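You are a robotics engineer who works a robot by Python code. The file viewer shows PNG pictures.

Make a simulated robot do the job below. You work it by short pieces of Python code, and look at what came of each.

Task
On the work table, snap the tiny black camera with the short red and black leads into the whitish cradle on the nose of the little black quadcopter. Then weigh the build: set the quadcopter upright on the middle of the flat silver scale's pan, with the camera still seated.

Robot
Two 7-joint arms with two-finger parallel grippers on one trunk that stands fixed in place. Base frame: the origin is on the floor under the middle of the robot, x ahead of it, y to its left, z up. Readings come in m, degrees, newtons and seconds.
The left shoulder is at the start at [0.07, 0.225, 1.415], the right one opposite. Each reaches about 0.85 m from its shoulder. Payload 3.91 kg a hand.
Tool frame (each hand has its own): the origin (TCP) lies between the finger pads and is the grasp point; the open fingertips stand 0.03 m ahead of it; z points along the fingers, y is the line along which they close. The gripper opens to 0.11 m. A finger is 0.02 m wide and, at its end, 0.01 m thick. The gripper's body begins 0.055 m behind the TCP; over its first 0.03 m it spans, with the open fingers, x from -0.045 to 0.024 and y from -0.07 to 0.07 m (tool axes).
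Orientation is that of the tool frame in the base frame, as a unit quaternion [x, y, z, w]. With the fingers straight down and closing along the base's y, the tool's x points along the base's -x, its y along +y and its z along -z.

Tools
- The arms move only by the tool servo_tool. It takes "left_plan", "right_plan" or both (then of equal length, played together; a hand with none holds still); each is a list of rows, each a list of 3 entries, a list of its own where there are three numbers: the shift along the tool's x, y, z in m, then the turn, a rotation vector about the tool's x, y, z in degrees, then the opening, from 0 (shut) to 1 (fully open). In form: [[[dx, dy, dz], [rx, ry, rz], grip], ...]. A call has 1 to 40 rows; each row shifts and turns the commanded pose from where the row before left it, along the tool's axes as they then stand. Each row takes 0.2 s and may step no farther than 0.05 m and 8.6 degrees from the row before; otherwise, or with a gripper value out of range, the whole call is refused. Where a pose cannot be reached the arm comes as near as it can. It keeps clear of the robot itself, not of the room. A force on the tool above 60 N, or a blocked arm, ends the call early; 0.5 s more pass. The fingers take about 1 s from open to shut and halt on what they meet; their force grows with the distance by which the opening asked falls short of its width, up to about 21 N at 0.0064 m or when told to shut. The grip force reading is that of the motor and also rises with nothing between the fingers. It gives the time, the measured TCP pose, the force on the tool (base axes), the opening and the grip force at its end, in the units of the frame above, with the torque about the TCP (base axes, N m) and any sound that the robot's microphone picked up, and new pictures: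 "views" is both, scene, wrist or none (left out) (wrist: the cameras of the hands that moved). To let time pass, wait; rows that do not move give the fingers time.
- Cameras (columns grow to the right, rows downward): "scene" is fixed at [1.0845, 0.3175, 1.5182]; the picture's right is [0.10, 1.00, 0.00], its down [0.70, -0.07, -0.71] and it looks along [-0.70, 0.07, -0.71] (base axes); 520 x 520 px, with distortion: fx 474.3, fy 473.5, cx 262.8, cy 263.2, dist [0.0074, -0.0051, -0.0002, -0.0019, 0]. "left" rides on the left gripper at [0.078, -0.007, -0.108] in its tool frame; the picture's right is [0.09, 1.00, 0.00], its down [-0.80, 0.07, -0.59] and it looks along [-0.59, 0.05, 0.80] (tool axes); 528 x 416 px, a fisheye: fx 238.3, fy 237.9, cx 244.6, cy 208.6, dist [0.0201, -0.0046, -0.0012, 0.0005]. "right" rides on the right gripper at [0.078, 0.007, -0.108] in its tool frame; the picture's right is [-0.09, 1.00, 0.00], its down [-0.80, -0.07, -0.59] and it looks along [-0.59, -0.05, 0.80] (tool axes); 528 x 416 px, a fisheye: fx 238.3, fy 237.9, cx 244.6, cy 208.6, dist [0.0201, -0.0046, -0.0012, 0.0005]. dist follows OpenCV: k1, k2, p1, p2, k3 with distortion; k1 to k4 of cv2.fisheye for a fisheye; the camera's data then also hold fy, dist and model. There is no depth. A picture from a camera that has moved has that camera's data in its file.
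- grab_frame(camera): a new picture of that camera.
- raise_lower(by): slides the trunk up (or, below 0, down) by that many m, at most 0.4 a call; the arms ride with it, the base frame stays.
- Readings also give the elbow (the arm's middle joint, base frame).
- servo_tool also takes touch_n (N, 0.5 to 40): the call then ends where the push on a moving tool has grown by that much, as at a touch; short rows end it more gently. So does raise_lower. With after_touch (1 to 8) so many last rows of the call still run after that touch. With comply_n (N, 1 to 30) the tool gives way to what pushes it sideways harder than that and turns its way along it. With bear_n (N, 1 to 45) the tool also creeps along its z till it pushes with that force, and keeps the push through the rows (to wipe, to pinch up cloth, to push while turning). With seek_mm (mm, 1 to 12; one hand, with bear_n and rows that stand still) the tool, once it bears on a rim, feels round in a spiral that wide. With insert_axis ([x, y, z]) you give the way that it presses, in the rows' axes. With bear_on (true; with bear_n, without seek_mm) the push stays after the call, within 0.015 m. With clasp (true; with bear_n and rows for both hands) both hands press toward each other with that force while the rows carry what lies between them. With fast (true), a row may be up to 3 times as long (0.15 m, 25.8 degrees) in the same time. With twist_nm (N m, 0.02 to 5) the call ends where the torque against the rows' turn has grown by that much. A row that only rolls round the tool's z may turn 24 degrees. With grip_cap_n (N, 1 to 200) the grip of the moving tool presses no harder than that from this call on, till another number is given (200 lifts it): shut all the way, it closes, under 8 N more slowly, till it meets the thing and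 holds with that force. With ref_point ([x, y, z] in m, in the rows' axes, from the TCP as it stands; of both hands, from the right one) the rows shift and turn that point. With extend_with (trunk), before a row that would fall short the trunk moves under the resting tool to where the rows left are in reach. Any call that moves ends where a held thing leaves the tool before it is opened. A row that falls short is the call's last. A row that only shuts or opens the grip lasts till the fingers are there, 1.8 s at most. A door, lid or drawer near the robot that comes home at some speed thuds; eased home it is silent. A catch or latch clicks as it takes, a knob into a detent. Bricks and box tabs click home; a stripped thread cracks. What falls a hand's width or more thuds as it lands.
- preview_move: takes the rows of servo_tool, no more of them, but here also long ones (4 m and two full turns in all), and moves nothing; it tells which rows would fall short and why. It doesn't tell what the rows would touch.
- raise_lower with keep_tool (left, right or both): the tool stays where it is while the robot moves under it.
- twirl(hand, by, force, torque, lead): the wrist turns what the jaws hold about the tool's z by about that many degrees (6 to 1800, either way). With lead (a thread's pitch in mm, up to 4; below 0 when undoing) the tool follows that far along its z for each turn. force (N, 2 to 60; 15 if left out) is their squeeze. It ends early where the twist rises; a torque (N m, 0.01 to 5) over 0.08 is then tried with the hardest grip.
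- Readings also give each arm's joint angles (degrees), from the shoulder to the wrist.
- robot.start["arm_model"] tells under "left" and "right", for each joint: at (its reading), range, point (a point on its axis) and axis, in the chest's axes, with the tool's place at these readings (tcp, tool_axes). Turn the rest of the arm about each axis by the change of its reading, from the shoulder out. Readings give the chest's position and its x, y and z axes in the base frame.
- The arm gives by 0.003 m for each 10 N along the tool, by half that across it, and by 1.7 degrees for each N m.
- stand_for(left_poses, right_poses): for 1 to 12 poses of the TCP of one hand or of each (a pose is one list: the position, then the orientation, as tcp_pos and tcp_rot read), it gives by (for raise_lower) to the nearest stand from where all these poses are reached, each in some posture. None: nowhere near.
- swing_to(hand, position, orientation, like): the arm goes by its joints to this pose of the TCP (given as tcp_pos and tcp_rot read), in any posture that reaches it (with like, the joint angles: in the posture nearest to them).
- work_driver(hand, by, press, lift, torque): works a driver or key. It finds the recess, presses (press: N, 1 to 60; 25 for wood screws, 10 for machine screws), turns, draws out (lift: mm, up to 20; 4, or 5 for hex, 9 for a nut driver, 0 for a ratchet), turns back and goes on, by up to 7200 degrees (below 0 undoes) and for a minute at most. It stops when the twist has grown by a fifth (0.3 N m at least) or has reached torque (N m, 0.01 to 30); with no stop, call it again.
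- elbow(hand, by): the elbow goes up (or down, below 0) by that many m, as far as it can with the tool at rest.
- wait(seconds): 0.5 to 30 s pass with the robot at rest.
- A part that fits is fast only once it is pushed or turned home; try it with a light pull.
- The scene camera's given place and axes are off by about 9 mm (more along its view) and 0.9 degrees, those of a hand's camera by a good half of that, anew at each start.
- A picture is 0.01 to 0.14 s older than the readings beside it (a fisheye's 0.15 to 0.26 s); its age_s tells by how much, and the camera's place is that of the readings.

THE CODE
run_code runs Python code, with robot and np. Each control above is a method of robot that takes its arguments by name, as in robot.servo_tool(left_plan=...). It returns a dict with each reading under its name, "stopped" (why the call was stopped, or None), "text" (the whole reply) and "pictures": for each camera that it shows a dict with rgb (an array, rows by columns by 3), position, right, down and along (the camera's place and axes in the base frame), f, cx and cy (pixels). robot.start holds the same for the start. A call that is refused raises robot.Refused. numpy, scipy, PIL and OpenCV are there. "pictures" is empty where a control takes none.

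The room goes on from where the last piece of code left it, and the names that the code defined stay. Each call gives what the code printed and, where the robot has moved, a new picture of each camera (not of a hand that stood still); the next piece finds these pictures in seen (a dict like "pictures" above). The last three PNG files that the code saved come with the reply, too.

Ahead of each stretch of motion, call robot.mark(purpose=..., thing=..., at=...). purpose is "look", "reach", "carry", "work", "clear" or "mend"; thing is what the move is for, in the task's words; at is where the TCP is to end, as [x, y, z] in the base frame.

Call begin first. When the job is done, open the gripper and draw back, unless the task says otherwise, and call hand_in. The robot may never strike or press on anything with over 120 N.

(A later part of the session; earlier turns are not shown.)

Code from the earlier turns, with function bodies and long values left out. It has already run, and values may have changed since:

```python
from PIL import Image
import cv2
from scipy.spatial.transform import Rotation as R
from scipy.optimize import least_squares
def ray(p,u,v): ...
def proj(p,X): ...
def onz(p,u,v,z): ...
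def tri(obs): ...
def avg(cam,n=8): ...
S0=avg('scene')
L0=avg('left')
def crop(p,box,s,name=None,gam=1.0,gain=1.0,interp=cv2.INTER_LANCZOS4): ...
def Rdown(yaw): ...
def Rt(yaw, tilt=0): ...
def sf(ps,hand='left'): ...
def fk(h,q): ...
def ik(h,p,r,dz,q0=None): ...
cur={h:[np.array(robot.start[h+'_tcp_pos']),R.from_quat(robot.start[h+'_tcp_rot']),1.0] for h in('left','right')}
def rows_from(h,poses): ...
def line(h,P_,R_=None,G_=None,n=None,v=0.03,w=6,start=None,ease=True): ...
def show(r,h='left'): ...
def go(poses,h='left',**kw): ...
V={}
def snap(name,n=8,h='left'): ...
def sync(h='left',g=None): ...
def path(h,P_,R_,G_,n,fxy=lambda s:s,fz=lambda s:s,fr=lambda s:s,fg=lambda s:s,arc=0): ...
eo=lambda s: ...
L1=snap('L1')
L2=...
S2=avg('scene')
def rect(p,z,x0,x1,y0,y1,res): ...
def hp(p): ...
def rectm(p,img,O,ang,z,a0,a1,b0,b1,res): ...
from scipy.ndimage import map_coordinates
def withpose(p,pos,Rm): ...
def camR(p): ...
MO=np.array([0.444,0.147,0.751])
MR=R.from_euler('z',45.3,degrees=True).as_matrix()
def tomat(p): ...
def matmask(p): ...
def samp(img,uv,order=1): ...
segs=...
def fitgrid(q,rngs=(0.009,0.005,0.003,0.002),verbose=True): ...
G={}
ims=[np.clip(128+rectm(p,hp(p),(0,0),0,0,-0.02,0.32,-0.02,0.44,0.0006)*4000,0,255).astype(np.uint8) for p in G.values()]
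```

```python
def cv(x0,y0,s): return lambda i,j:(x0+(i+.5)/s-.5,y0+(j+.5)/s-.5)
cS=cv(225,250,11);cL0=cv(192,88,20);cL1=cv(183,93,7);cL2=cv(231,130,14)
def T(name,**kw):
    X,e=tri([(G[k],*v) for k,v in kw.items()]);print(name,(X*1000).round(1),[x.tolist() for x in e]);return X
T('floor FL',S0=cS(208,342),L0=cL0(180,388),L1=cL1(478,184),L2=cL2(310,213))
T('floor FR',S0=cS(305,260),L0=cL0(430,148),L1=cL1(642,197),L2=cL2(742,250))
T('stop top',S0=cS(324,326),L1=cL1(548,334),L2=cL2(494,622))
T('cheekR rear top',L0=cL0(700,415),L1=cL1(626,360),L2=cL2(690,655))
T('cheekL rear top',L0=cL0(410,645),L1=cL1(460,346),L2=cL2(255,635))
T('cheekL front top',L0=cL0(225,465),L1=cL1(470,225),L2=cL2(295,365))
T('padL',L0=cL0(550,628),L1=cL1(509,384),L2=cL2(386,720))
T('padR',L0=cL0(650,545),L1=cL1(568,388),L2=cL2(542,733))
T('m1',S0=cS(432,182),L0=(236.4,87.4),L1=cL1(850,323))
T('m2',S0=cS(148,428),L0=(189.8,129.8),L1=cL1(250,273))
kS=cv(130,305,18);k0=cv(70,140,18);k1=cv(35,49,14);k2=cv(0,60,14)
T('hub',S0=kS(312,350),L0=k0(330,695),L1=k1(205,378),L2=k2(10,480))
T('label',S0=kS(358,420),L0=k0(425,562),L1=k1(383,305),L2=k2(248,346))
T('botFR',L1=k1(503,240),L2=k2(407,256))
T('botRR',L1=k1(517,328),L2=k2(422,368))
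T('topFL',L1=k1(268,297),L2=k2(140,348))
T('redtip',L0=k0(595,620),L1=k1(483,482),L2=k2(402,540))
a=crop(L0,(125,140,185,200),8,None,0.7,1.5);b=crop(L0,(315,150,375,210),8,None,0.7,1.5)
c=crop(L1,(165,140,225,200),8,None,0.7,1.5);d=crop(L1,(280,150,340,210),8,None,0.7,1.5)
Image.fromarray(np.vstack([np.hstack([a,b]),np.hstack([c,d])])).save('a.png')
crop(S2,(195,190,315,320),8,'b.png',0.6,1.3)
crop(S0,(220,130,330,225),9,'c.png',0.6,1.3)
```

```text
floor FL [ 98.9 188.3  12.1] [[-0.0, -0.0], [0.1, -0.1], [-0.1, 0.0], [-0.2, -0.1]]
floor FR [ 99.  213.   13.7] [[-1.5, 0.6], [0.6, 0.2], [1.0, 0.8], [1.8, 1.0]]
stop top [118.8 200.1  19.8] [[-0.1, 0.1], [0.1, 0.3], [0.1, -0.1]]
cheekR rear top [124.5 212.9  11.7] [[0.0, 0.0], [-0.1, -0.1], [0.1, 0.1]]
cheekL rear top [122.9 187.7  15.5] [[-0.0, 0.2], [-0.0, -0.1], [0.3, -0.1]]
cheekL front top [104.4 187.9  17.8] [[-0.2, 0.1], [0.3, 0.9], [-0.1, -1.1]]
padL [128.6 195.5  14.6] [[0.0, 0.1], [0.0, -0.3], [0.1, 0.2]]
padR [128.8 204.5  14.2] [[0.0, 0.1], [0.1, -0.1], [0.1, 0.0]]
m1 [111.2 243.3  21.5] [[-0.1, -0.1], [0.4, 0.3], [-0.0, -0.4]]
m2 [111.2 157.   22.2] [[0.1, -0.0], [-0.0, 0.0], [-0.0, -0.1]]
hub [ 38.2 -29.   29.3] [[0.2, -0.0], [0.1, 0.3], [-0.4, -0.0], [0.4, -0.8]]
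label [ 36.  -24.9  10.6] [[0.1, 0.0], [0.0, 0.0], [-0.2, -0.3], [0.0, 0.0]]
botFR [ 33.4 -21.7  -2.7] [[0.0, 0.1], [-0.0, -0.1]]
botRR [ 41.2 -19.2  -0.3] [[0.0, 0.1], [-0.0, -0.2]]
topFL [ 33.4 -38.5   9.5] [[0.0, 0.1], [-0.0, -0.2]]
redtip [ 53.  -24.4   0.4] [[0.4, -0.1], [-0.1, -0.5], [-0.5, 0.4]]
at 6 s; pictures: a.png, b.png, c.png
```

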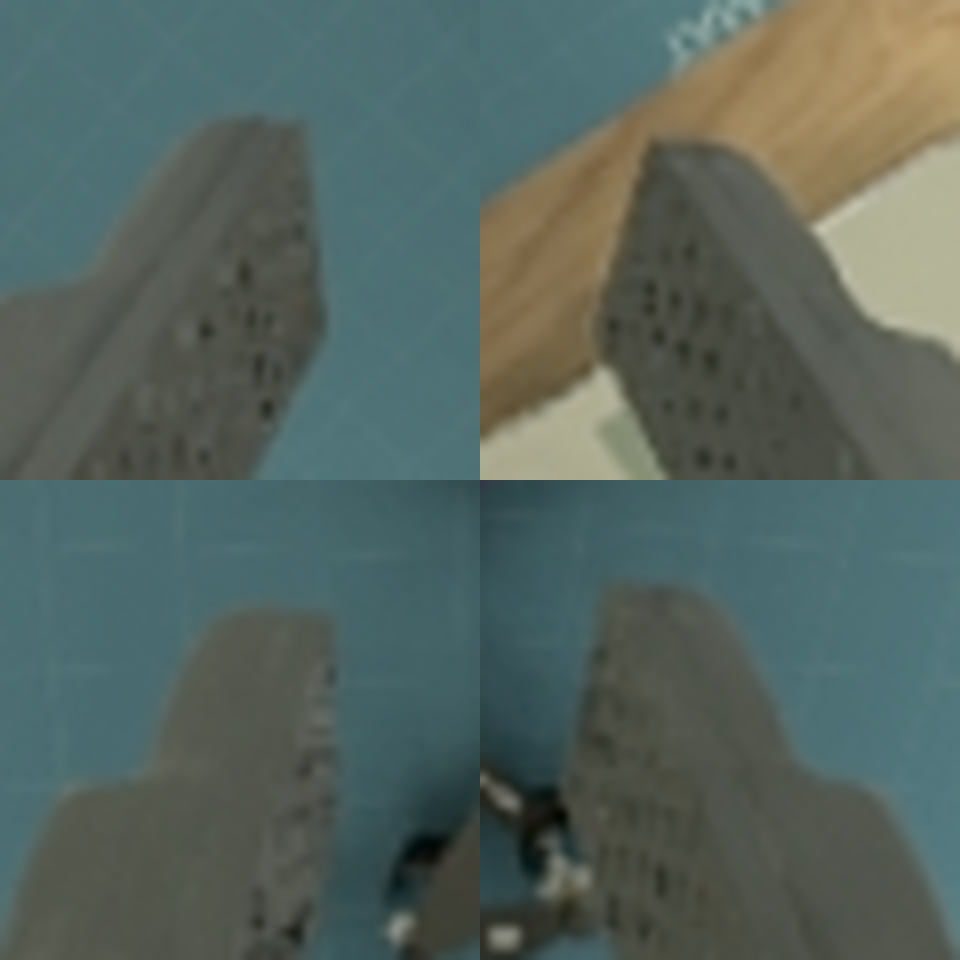

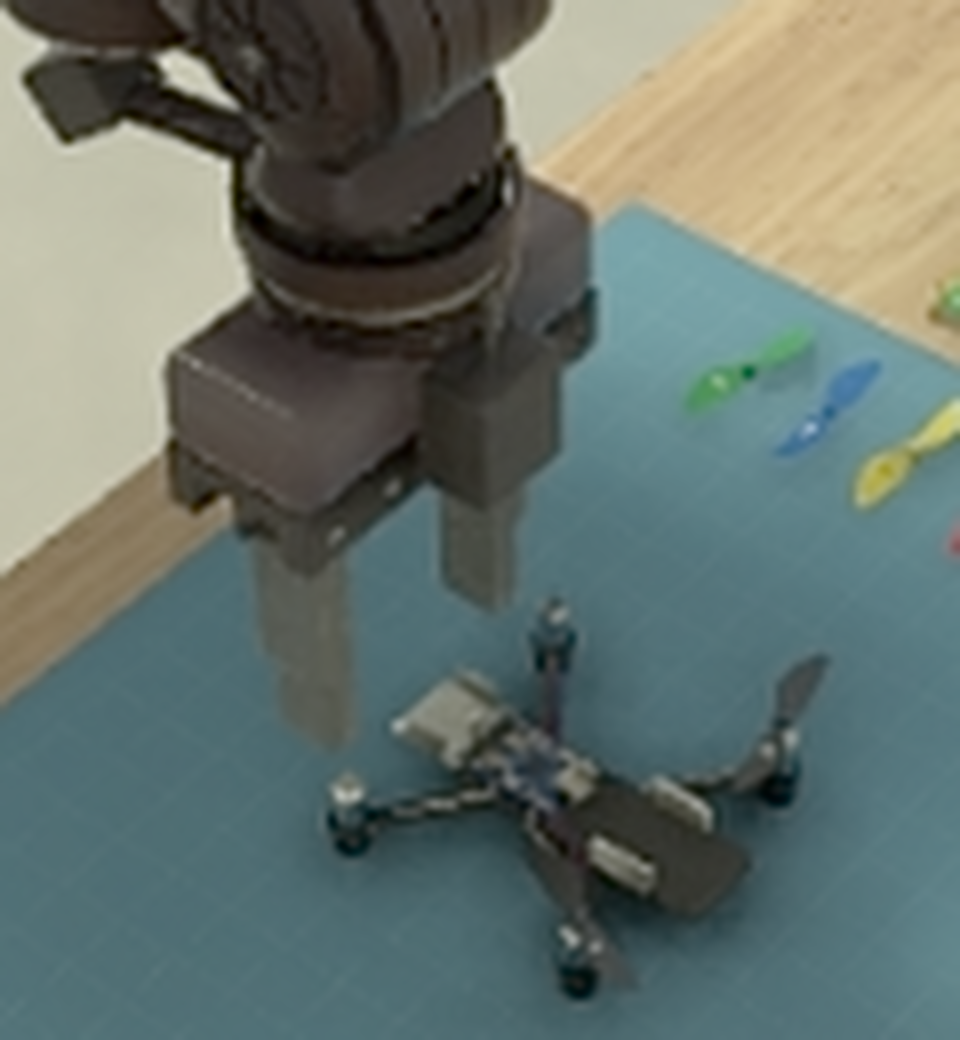

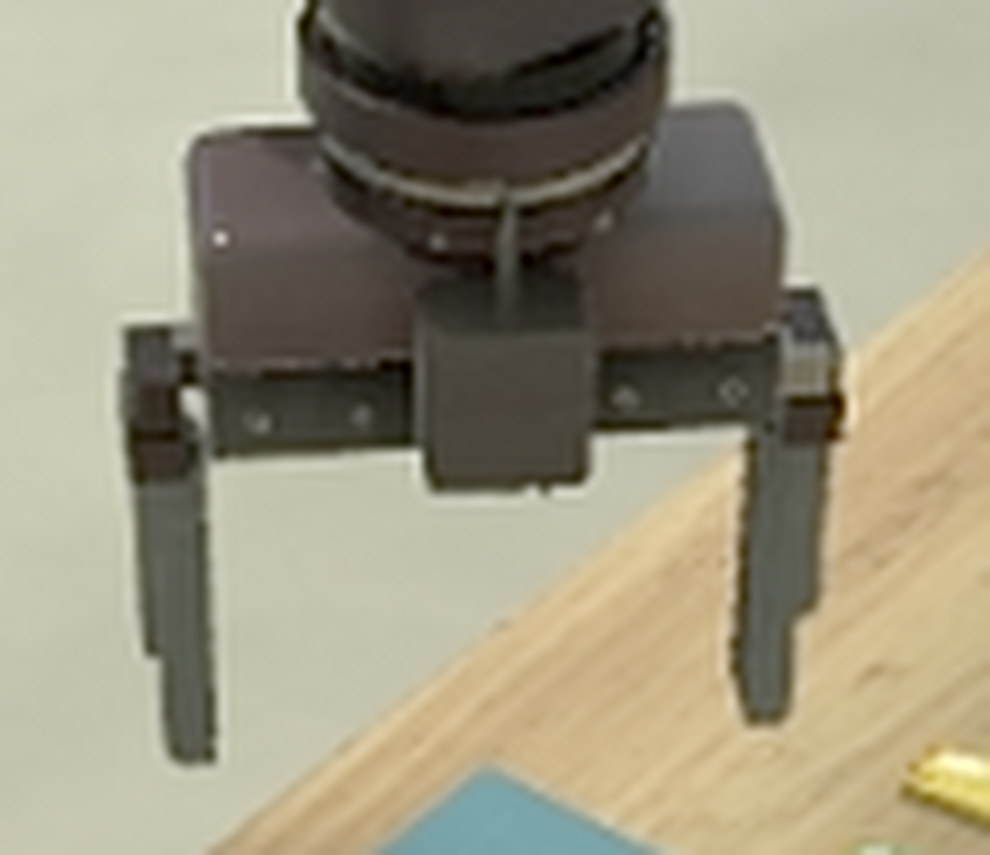

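```python
HE0p=np.array([0.078,-0.007,-0.108]);HE0R=R.from_matrix(np.array([[0.0881,0.9961,-0.0014],[-0.8015,0.070,-0.5939],[-0.5916,0.0535,0.8045]]).T)
FO=[((0.01,-0.05495),(162.7,154.6)),((-0.01,-0.05495),(165.6,180.8)),((0.01,0.05495),(335.8,166.8)),((-0.01,0.05495),(328.3,192.1)),
    ((0.01,-0.02695),(206.4,155.8)),((-0.01,-0.02695),(206.8,181.4)),((0.01,0.02695),(295.2,162.4)),((-0.01,0.02695),(290.2,188.3))]
def calib(names):
    global HEp,HER,MO2,MR2,TC
    def un(x): return HE0p+x[:3],R.from_rotvec(x[3:6])*HE0R,MO+x[6:9],R.from_rotvec(x[9:12])*R.from_matrix(MR)
    def f(x,pr=False):
        hp_,hr,mo,mr=un(x);out=[x[:3]/0.004,x[3:6]/np.radians(0.5),x[9:11]/np.radians(0.1),x[12:14]/0.001]
        c=withpose(L0,hp_,hr.as_matrix())
        for (a,b),uv in FO:
            e=proj(c,[a+np.sign(a)*x[12],b+np.sign(b)*x[13],0.03])[0]-uv;out.append(e/(0.4 if a>0 else 0.8))
            if pr: print('finger',e.round(1))
        for n in names:
            g=G[n];v=V[n];Rc=mr*R.from_matrix(camR(g));Rt_=Rc*hr.inv();pt=mo+mr.apply(g['position'])-Rt_.apply(hp_)
            e1=pt-v['tcp'];e2=np.degrees((Rt_*v['rot'].inv()).as_rotvec());out+=[e1/0.0007,e2/0.1]
            if pr: print(n,(e1*1000).round(1),e2.round(2))
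        return np.concatenate(out)
    s=least_squares(f,np.zeros(14));f(s.x,True);HEp,HER,MO2,MR2=un(s.x);TC=withpose(L0,HEp,HER.as_matrix())
    print('he',(s.x[:3]*1000).round(1),np.degrees(s.x[3:6]).round(2),'mat',MO2.round(4),MR2.as_euler('xyz',degrees=True).round(2),s.x[12:]*1000)
calib(['L0','L1','L2'])
ims=[np.clip(rectm(G[k],G[k]['rgb'],(0,0),0,0.012,0.092,0.136,0.180,0.220,0.0001)*1.8,0,255).astype(np.uint8) for k in ('S0','L0','L1','L2')]
for im in ims:
    for a in range(95,136,5): im[(a-92)*10,:8]=255
    for b in range(180,220,5): im[:8,(b-180)*10]=255
Image.fromarray(np.vstack([np.hstack(ims[:2]),np.hstack(ims[2:])])).resize((1200,1320)).save('a.png')
```

```text
finger [ 0.2 -0.2]
finger [-0.1 -0.1]
finger [-0.1  0. ]
finger [-0.  -0.8]
finger [-0.   0.1]
finger [-0.4  1.3]
finger [0.2 0. ]
finger [-0.2 -0.1]
L0 [-0.8  0.   0.9] [ 0.08 -0.07  0.04]
L1 [ 0.8 -0.2 -0.1] [-0.04 -0.04 -0.04]
L2 [-0.   0.1 -0.8] [-0.06  0.05 -0.02]
he [-6.9 -3.2  3.2] [-0.37 -0.25  0.46] mat [0.4458 0.1488 0.7529] [ 0.06  0.06 45.23] [-0.33666894  0.97825025]
at 6 s; pictures: a.png
```

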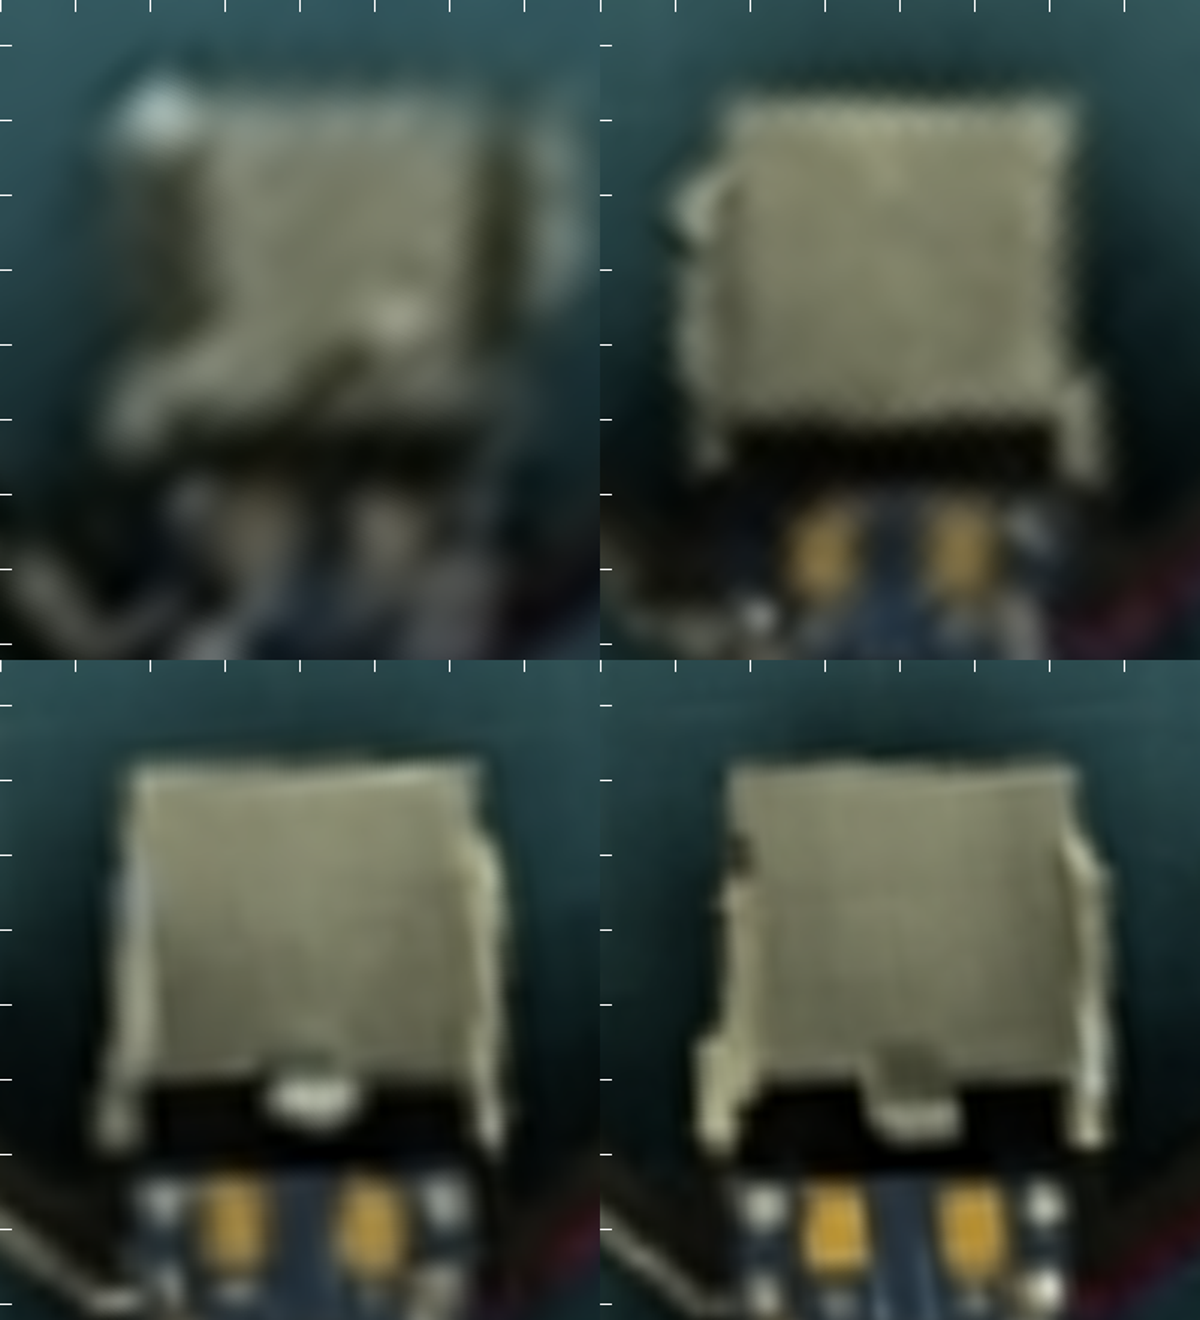

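```python
def m2b(a,b,z): return MO2+MR2.apply(np.array([a,b,z])/1000)
def b2m(X): return MR2.inv().apply(np.array(X)-MO2)*1000
def locate(name,n=12):
    p=snap(name,n)
    q=withpose(p,MR2.inv().apply(p['tcp']+p['rot'].apply(HEp)-MO2),(MR2.inv()*p['rot']*HER).as_matrix())
    G[name]=fitgrid(q,rngs=(0.005,0.003,0.002,0.002));toolpose(name);return G[name]
def toolpose(name):
    g=G[name];Rt_=R.from_matrix(camR(g))*HER.inv();pt=g['position']-Rt_.apply(HEp)
    print(name,'tcp(mat) vis',(pt*1000).round(1),'read',b2m(V[name]['tcp']).round(1),'cmd',b2m(cur['left'][0]).round(1),'tips',((pt+Rt_.apply([0,0,0.03]))*1000).round(1),'rot',(Rt_*Rt(0).inv()).as_euler('xyz',degrees=True).round(2))
    return pt,Rt_
sync('left',0.5)
tgt=m2b(37,-29,82);print(tgt)
lp=line('left',tgt,Rt(45.2),0.36,n=12)
pv=robot.preview_move(left_plan=rows_from('left',lp))['text'];print(pv)
if pv.startswith('every'):
    robot.mark(purpose='reach',thing='tiny black camera',at=[float(x) for x in tgt])
    r=go(lp);g=locate('L3')
    u,v=proj(g,[0.037,-0.029,0.015])[0];print(u,v)
    crop(g,(u-40,v-40,u+40,v+40),13,'a.png',0.7,1.3)
```

```text
[0.49253977 0.15461074 0.83484318]
every row is in reach
{'stopped': None, 'time': 9.4, 'tcp_pos': [0.4935, 0.1539, 0.8324], 'tcp_rot': [-0.385, 0.923, 0.003, -0.001], 'contact_force': [-0.8, -0.8, 0.8], 'wrist_torque': [0.0, -0.01, -0.01], 'finger_gap': 0.04, 'grip_force': 0.2, 'joint angles': [11.1, -3.9, -14.7, 76.6, 37.3, -88.2, 23.1], 'elbow': [0.147, 0.1994, 1.053], "left joints allow a turn about the tool's z of": [360.0, -50.0]}
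  > left joints allow a turn about the tool's z of: [360.0, -50.0]
  > stops so far: 1
155 med px 0.131 [-0.0338 -0.0402  0.1842]
L3 tcp(mat) vis [ 37.3 -29.3  79.5] read [ 37.2 -30.2  79.6] cmd [ 37. -29.  82.] tips [ 37.3 -29.1  49.5] rot [ 0.34 -0.03  0.04]
248.73874306867452 150.90773048312934
at 9 s; pictures: scene, left, a.png
```

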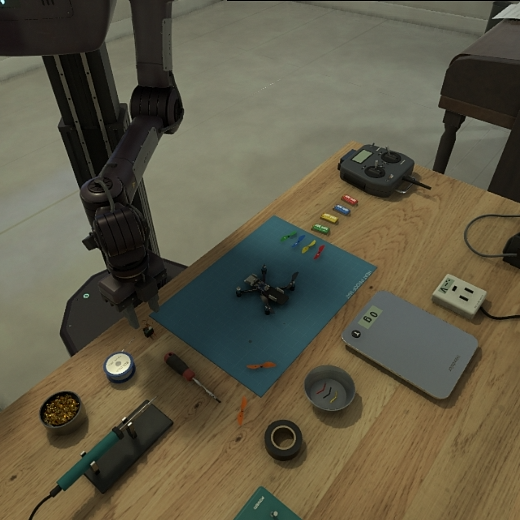

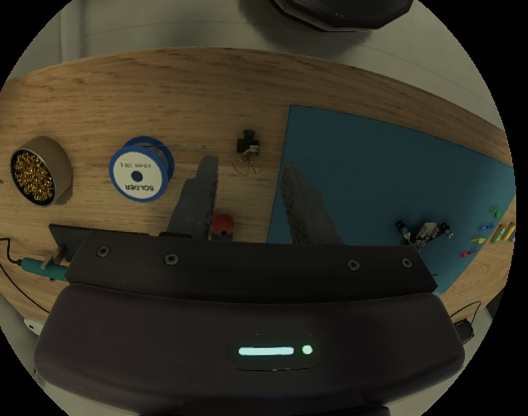

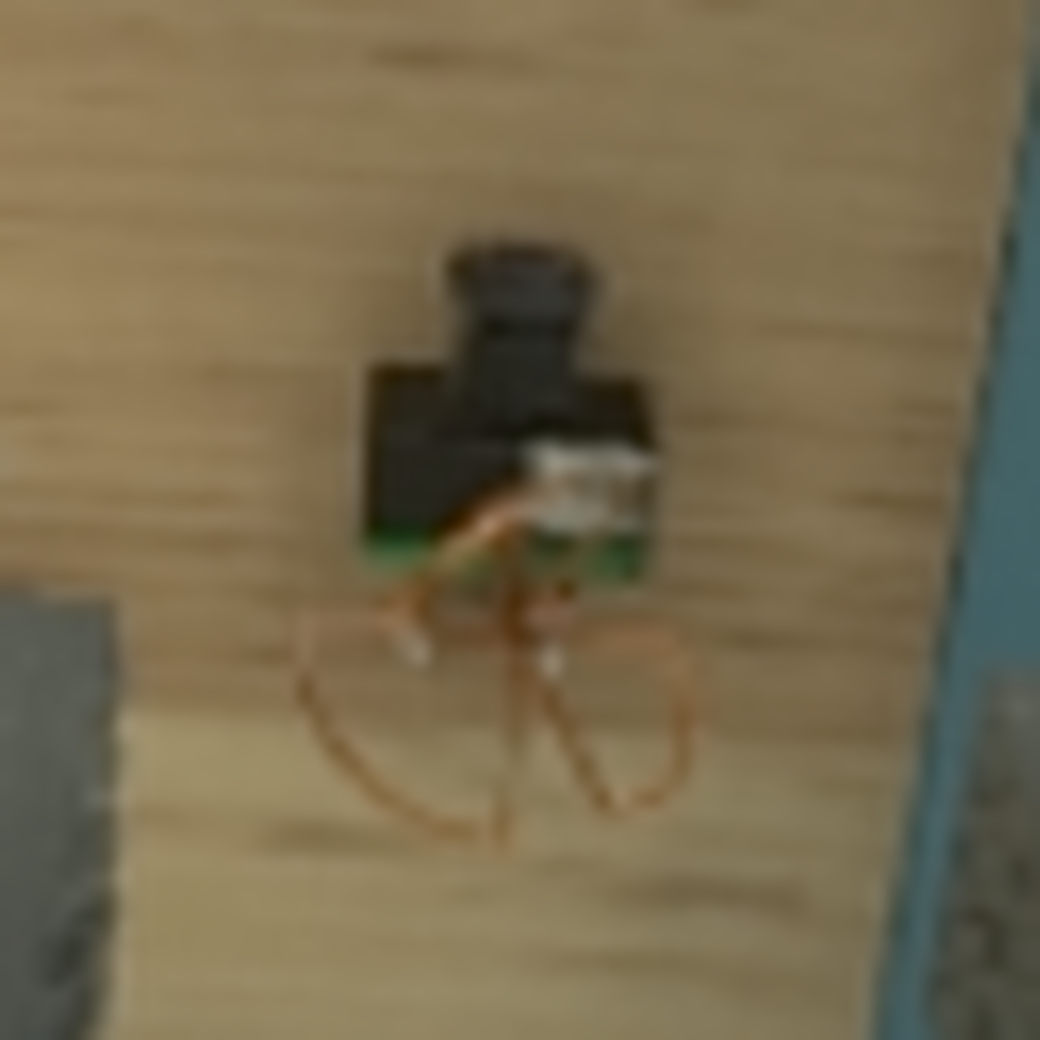

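```python
k3=cv(209,111,13)
T('hub',S0=kS(312,350),L0=k0(330,695),L1=k1(205,378),L2=k2(10,480),L3=k3(520,635))
T('label',S0=kS(358,420),L0=k0(425,562),L1=k1(383,305),L2=k2(248,346),L3=k3(588,488))
T('botFR',L1=k1(503,240),L2=k2(407,256),L3=k3(645,380))
T('topFL',L1=k1(268,297),L2=k2(140,348),L3=k3(362,437))
T('topFR',L1=k1(418,262),L2=k2(285,296),L3=k3(662,450))
T('pcbL',L1=k1(250,385),L2=k2(125,455),L3=k3(362,562))
T('pcbR',L2=k2(262,425),L3=k3(645,578))
T('redtip',L0=k0(595,620),L1=k1(483,482),L2=k2(402,540),L3=k3(550,662))
T('blktip',L1=k1(402,485),L2=k2(328,555),L3=k3(420,655))
for uv in [(300,620),(690,660),(695,720),(530,500)]: print(onz(G['L3'],*k3(*uv),0.0293)*1000)
def rays_box(g,box,ss):
    x0,y0,x1,y1=box
    U,Vv=np.meshgrid(x0-.5+(np.arange((x1-x0)*ss)+.5)/ss,y0-.5+(np.arange((y1-y0)*ss)+.5)/ss)
    rs=np.random.RandomState(0);U=U+(rs.rand(*U.shape)-.5)/ss;Vv=Vv+(rs.rand(*U.shape)-.5)/ss
    K=np.array([[g['f'],0,g['cx']],[0,g['fy'],g['cy']],[0,0,1.]]);pt=np.stack([U.ravel(),Vv.ravel()],1)[:,None]
    n=(cv2.fisheye.undistortPoints(pt,K,np.array(g['dist'],float)) if g['model']=='fisheye' else cv2.undistortPoints(pt,K,np.array(g['dist'],float)))[:,0]
    d=np.c_[n,np.ones(len(n))]@camR(g).T
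    return g['position']*1000,d
def boxedges(lo,hi):
    c=[np.array([x,y,z]) for x in(lo[0],hi[0]) for y in (lo[1],hi[1]) for z in (lo[2],hi[2])]
    return [(c[i],c[j]) for i in range(8) for j in range(i) if bin(i^j).count('1')==1]
def overlay(g,ctr,half,s,edgesets,gam=0.6,gain=1.5):
    u,v=proj(g,np.array(ctr)/1000)[0];x0=max(0,int(round(u-half)));y0=max(0,int(round(v-half)))
    im=np.ascontiguousarray(crop(g,(x0,y0,x0+2*half,y0+2*half),s,None,gam,gain))
    for E,col in edgesets:
        for a,b in E:
            q=(proj(g,np.array([a,b])/1000)-[x0,y0]+.5)*s-.5
            cv2.line(im,tuple(int(x*16) for x in q[0]),tuple(int(x*16) for x in q[1]),col,1,cv2.LINE_AA,4)
    return im
E=boxedges((33.2,-39,-2),(40.2,-19,10.6))
ims=[overlay(G[k],(35,-29,6),20,14,[(E,(255,255,0))]) for k in ('L1','L2','L3','S0')]
Image.fromarray(np.vstack([np.hstack(ims[:2]),np.hstack(ims[2:])])).save('a.png')
crop(G['L3'],(100,110,310,220),6,'b.png',0.7,1.3)
```

```text
hub [ 38.1 -29.3  29.1] [[0.1, 0.1], [0.1, 0.3], [-0.4, -0.1], [0.4, -0.9], [0.3, 0.5]]
label [ 36.  -24.9  10.6] [[0.1, 0.1], [0.1, 0.1], [-0.2, -0.3], [-0.0, 0.1], [0.1, -0.1]]
botFR [ 33.4 -21.1  -2.1] [[0.1, 0.1], [-0.1, -0.0], [0.0, -0.1]]
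topFL [ 33.7 -38.5   9.6] [[-0.1, 0.3], [-0.1, 0.1], [0.3, -0.6]]
topFR [ 33.5 -20.8  10. ] [[0.0, -0.0], [-0.0, 0.0], [-0.0, -0.0]]
pcbL [ 40.5 -38.2  13.2] [[0.2, 0.1], [-0.3, 0.2], [0.1, -0.4]]
pcbR [ 41.  -21.3  13.2] [[0.1, -0.4], [-0.2, 0.5]]
redtip [ 53.1 -25.3  -0.5] [[0.4, -0.0], [-0.2, -0.5], [-0.4, 0.3], [0.1, -0.1]]
blktip [ 52.7 -33.8  -0.4] [[0.3, 0.1], [-0.4, 0.3], [0.1, -0.5]]
[ 37.5453212  -41.55385838  29.3       ]
[ 38.35198754 -20.0265967   29.3       ]
[ 42.02393231 -19.31542199  29.3       ]
[ 29.53538979 -29.68027701  29.3       ]
at 9 s; pictures: a.png, b.png
```

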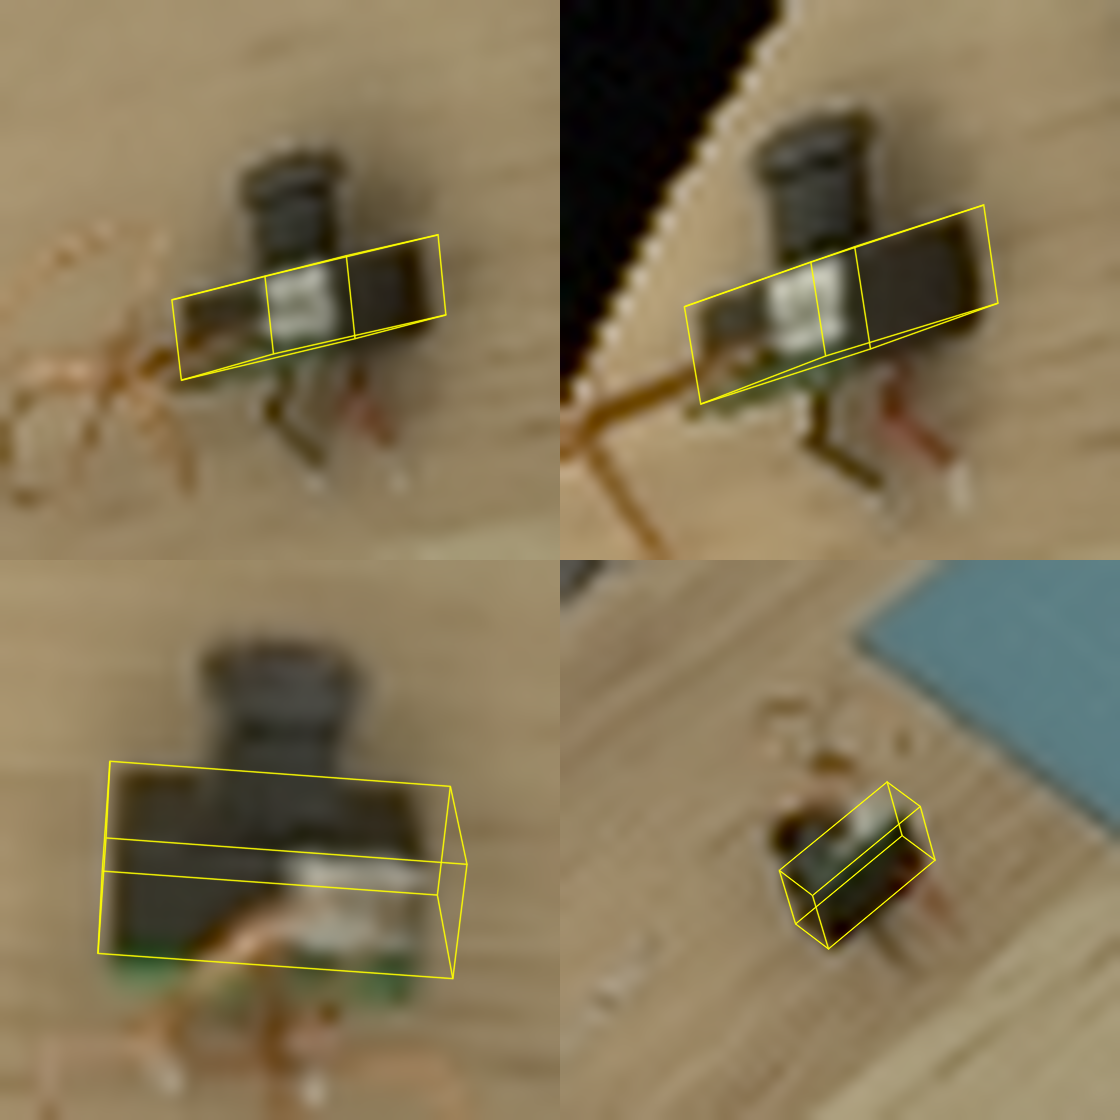

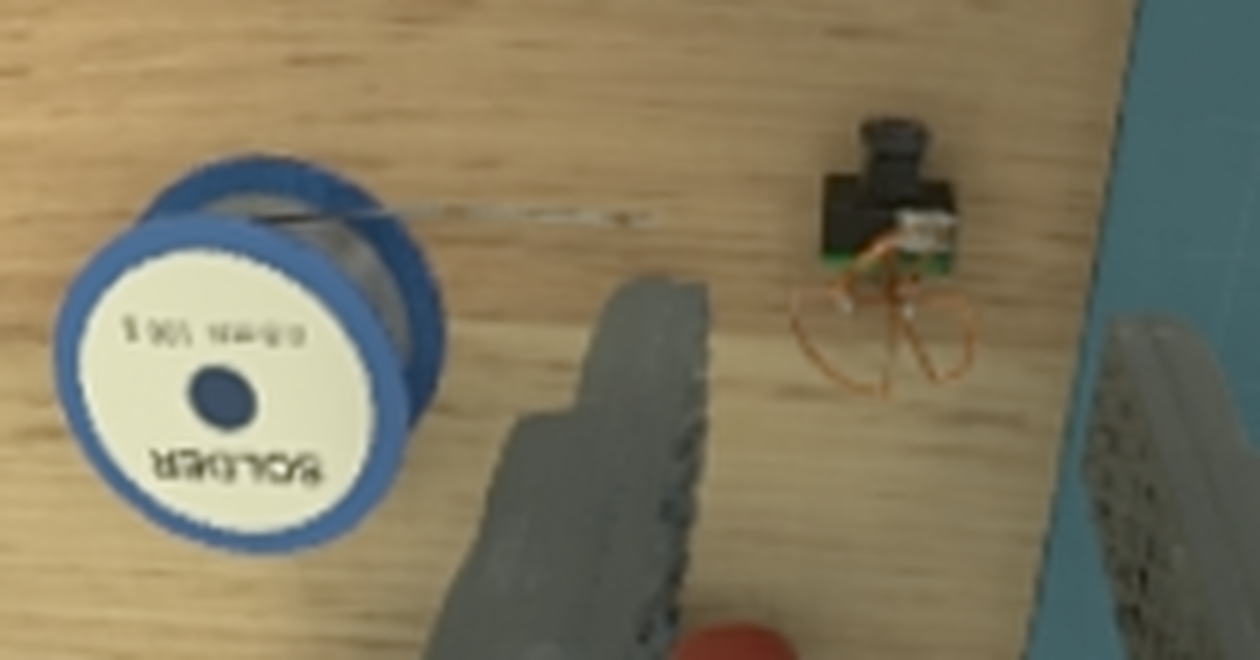

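```python
import time
def hit_box(o,d,lo,hi):
    t1=(np.array(lo)-o)/d;t2=(np.array(hi)-o)/d;tn=np.minimum(t1,t2);tf=np.maximum(t1,t2).min(1);ax=tn.argmax(1);tn=tn.max(1)
    return np.where(tn<tf,tn,np.inf),ax
def hit_cylx(o,d,x0,x1,yc,zc,r):
    oy=o[1]-yc;oz=o[2]-zc;A_=d[:,1]**2+d[:,2]**2;B_=oy*d[:,1]+oz*d[:,2];C_=oy*oy+oz*oz-r*r;D_=B_*B_-A_*C_;sq=np.sqrt(np.maximum(D_,0))
    ta=(-B_-sq)/A_;tb=(-B_+sq)/A_;t1=(x0-o[0])/d[:,0];t2=(x1-o[0])/d[:,0];tn=np.maximum(ta,np.minimum(t1,t2));tf=np.minimum(tb,np.maximum(t1,t2))
    return np.where((D_>0)&(tn<tf),tn,np.inf),(tn>ta).astype(int)
class View:
    def __init__(s,g,ctr,half,ss=4):
        u,v=proj(g,np.array(ctr)/1000)[0];x0=max(0,int(round(u-half)));y0=int(round(v-half));s.box=(x0,y0,x0+2*half,y0+2*half);s.n=2*half;s.ss=ss
        s.o,s.d=rays_box(g,s.box,ss);s.im=g['rgb'][y0:y0+s.n,x0:x0+s.n].astype(np.float64);s.mask=None;s.g=g
    def labels(s,prims,pos,Rm):
        o=Rm.T@(s.o-pos);d=s.d@Rm;best=np.full(len(d),np.inf);lab=np.zeros(len(d),int)
        for kind,args,labs in prims:
            t,ax=(hit_box if kind=='b' else hit_cylx)(o,d,*args);m=t<best;best[m]=t[m];lab[m]=np.array(labs)[ax[m]]
        return lab.reshape(s.n*s.ss,-1)
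    def resid(s,lab,nl,ret=False):
        cov=[]
        for l in range(nl):
            c=(lab==l).astype(np.float32).reshape(s.n,s.ss,s.n,s.ss).mean((1,3));c=cv2.GaussianBlur(c,(0,0),0.55);c=1.4*c-0.4*cv2.GaussianBlur(c,(0,0),1.1);cov.append(c)
        if s.mask is None:
            s.mask=cv2.dilate((cov[0]<0.5).astype(np.uint8),np.ones((5,5),np.uint8))>0
            s.mask&=s.im.sum(2)>12
        yy,xx=np.mgrid[:s.n,:s.n]/s.n-.5
        A_=np.stack(cov+[cov[0]*xx,cov[0]*yy,cov[0]*yy*yy,cov[0]*xx*xx,cov[0]*xx*yy],-1);Am=A_[s.mask];y=s.im[s.mask]
        c=np.linalg.solve(Am.T@Am+1e-3*np.eye(Am.shape[1]),Am.T@y)
        if ret: return (A_@c)*s.mask[...,None]
        return (Am@c-y).ravel()
def camprims(w,dp,h,hp_,ll,r1,r2):
    return [('b',((-dp/2,-w/2,0),(dp/2,w/2,h)),(1,2,3)),('b',((dp/2,-w/2+0.2,0.5),(dp/2+1,w/2-0.2,hp_)),(4,4,5)),
            ('c',(-dp/2-ll,0,0,h/2,r1),(6,6)),('c',(-dp/2-ll,-dp/2-ll+2,0,h/2,r2),(6,7)),('b',((-dp/2+0.3,0.8,h-1),(dp/2-1.2,w/2-0.6,h+0.3)),(8,8,8))]
views=[View(G['L1'],(34,-29,5),14),View(G['L2'],(34,-29,5),17),View(G['L3'],(34,-29,5),19),View(G['S0'],(34,-29,5),9),View(G['L0'],(34,-29,5),10)]
def f(x): return np.concatenate([v.resid(v.labels(camprims(*x[4:]),x[:3],R.from_euler('z',x[3],degrees=True).as_matrix()),9) for v in views])
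def gn(f,x,steps,it=8,fs=6,lam=1e-3):
    x=np.array(x,float)
    for i in range(it):
        r0=f(x);w=1/np.sqrt(1+(r0/fs)**2)
        J=np.stack([(f(x+np.eye(len(x))[k]*steps[k])-f(x-np.eye(len(x))[k]*steps[k]))/2 for k in range(len(x))],1)*w[:,None]
        H=J.T@J;dx=-np.linalg.solve(H+lam*np.trace(H)/len(x)*np.eye(len(x)),J.T@(r0*w));x+=np.clip(dx,-3,3)*steps
    print('rms',np.sqrt(np.mean(f(x)**2)).round(2),x.round(2));return x
t0=time.time()
xc=gn(f,[36.8,-29.6,-2,1,17.8,6.8,12,15.2,10,3.8,4.6],np.array([.2,.2,.2,1,.3,.3,.3,.3,.3,.2,.2]))
print(time.time()-t0)
def cmp(views,labs,nl,name):
    a=[np.vstack([cv2.resize(v.im,(300,300),interpolation=cv2.INTER_CUBIC),cv2.resize(v.resid(l,nl,True),(300,300),interpolation=cv2.INTER_CUBIC)]) for v,l in zip(views,labs)]
    Image.fromarray((np.clip(np.hstack(a)*1.5/255,0,1)**0.7*255).astype(np.uint8)).save(name)
cmp(views,[v.labels(camprims(*xc[4:]),xc[:3],R.from_euler('z',xc[3],degrees=True).as_matrix()) for v in views],9,'a.png')
def crprims(wo,wi,hc,c0,c1,f0,f1,s0,hs,ws):
    return [('b',((f0,-wo/2,-1.2),(f1,wo/2,0)),(1,2,3)),('b',((c0,-wo/2,0),(c1,-wi/2,hc)),(4,5,6)),('b',((c0,wi/2,0),(c1,wo/2,hc)),(7,8,9)),
     ('b',((s0,-ws/2,0),(f1,ws/2,hs)),(10,10,11)),('b',((7,-13.3,-3),(14.3,-11,0.5)),(12,12,12)),('b',((7,11,-3),(14.3,13.3,0.5)),(12,12,12)),('b',((5,-11,-4),(15.5,11,-1.3)),(13,13,13))]
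views2=[View(G['L1'],(110,200,14),18),View(G['L2'],(110,200,14),23),View(G['L3'],(110,200,14),15),View(G['S0'],(110,200,14),11),View(G['L0'],(110,200,14),16)]
x0=np.array([110,200,12,0,23,19,6.5,-7,9.5,-11.2,10,8,7.5,5.6])
lb=lambda v,x:v.labels(crprims(*x[4:]),x[:3],R.from_euler('z',x[3],degrees=True).as_matrix())
for v in views2:
    v.resid(lb(v,x0),14);X=v.o+v.d*((12-v.o[2])/v.d[:,2])[:,None];v.mask&=(X[:,0].reshape(v.n,4,v.n,4).mean((1,3))<124.5)
def f2(x): x=np.r_[110,x];return np.concatenate([v.resid(lb(v,x),14) for v in views2])
xr=np.r_[110,gn(f2,x0[1:],np.array([.2,.2,1,.3,.3,.3,.3,.3,.3,.3,.3,.3,.3]))]
cmp(views2,[lb(v,xr) for v in views2],14,'b.png')
u,v=proj(G['L3'],[0.12,0.2,0.012])[0];crop(G['L3'],(u-35,v-25,u+35,v+25),16,'c.png',0.7,1.5)
```

```text
rms 7.52 [ 36.7  -29.71  -2.35   0.08  17.36   6.86  12.55  15.04   9.07   3.8
   4.47]
10.017196893692017
rms 7.07 [ 2.0009e+02  1.2580e+01 -1.3000e-01  2.3790e+01  1.9640e+01  7.5300e+00
 -6.8800e+00  7.3300e+00 -1.1220e+01  9.4400e+00  7.0900e+00  7.6500e+00
  5.1600e+00]
at 9 s; pictures: a.png, b.png, c.png
```

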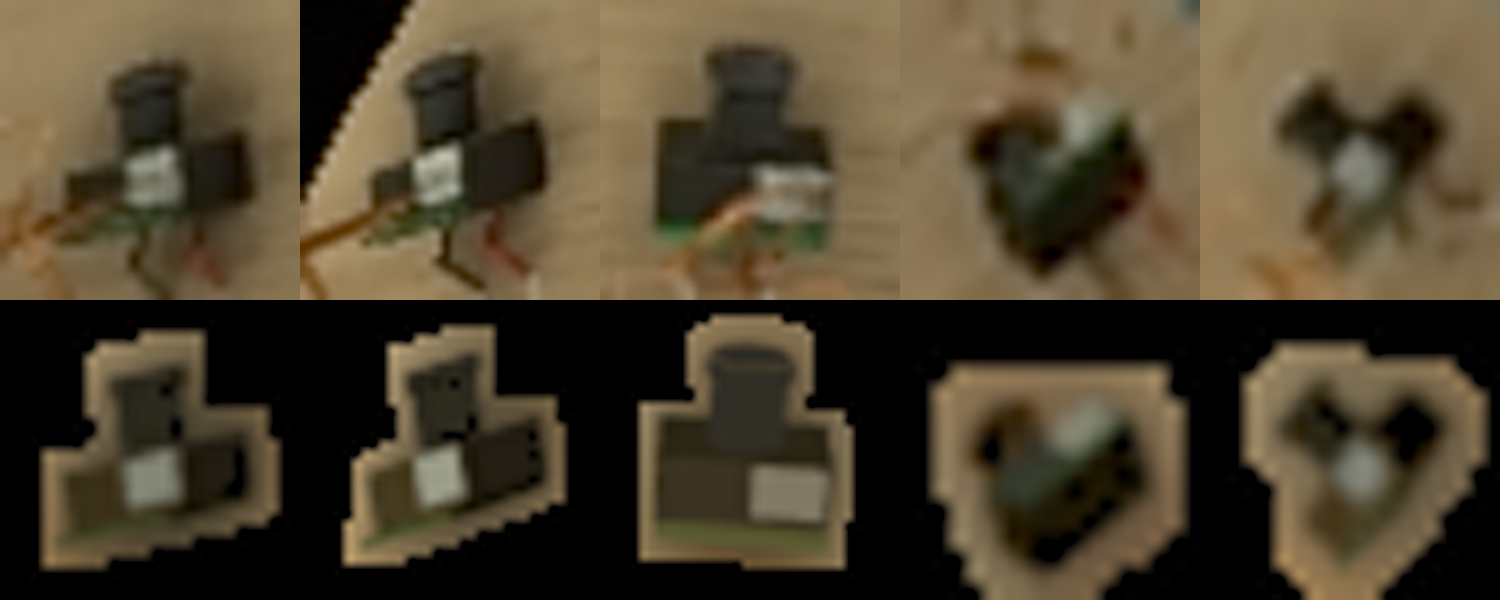

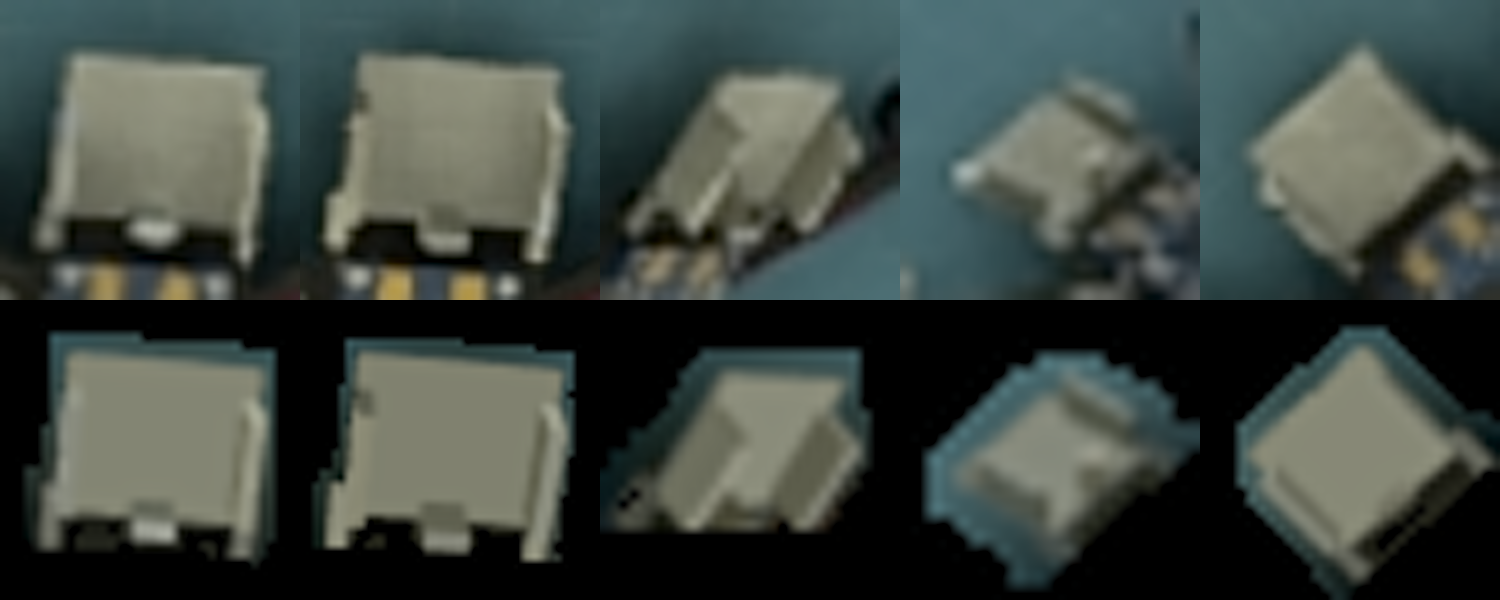

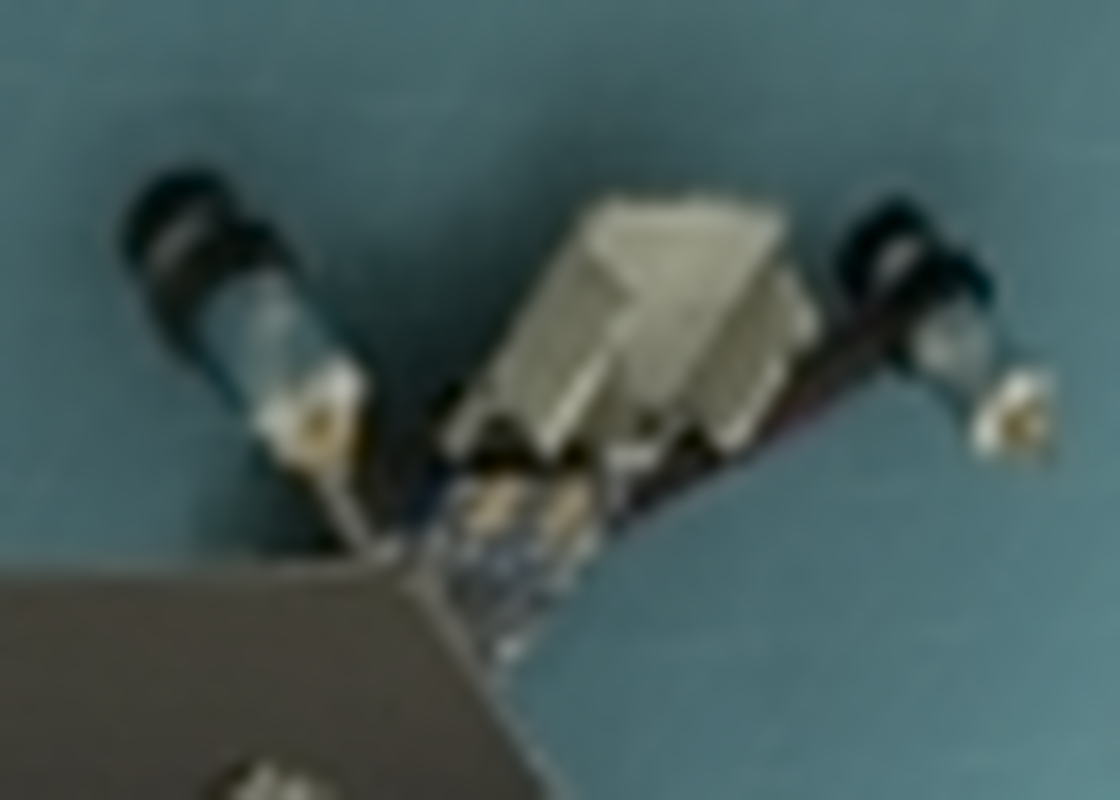

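```python
S3=avg('scene')
def relto(name,P_,Rm):
    # commanded pose that takes the seen tool pose to P_ (mm, mat frame), Rm (mat frame)
    pt,Rt_=toolpose(name)
    return cur['left'][0]+MR2.apply(np.array(P_)/1000-pt),MR2*Rm*Rt_.inv()*MR2.inv()*cur['left'][1]
p_,r_=relto('L3',(37.2,-29.7,36.3),Rt(0.3))
lp=path('left',p_,r_,0.032/0.11,7)
robot.mark(purpose='reach',thing='tiny black camera',at=[float(x) for x in m2b(37.2,-29.7,36.3)])
r=go(lp);g=locate('L4');S4=avg('scene')
u,v=proj(g,[0.037,-0.029,0.015])[0];print(u,v)
crop(g,(u-50,v-45,u+50,v+55),11,'a.png',0.7,1.3)
crop(S4,(120,290,180,350),15,'b.png',0.6,1.3)
```

```text
L3 tcp(mat) vis [ 37.3 -29.3  79.5] read [ 37.2 -30.2  79.6] cmd [ 37. -29.  82.] tips [ 37.3 -29.1  49.5] rot [ 0.34 -0.03  0.04]
{'stopped': None, 'time': 11.4, 'tcp_pos': [0.493, 0.1543, 0.7898], 'tcp_rot': [-0.386, 0.923, -0.002, -0.003], 'contact_force': [-0.1, -0.4, 0.6], 'wrist_torque': [-0.01, 0.0, 0.0], 'finger_gap': 0.0313, 'grip_force': 0.0, 'joint angles': [11.7, -8.0, -8.4, 68.5, 33.3, -79.6, 22.3], 'elbow': [0.1476, 0.1817, 1.0589], "left joints allow a turn about the tool's z of": [360.0, 0.0]}
  > left joints allow a turn about the tool's z of: [360.0, 0.0]
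  > stops so far: 1
120 med px 0.132 [-0.0328 -0.0399  0.1421]
L4 tcp(mat) vis [ 37.6 -30.   36.8] read [ 37.2 -29.6  37. ] cmd [ 36.9 -29.4  38.8] tips [ 37.4 -30.1   6.8] rot [-0.21  0.39  0.07]
252.18340270110386 178.15567792997405
at 11 s; pictures: scene, left, a.png, b.png
```

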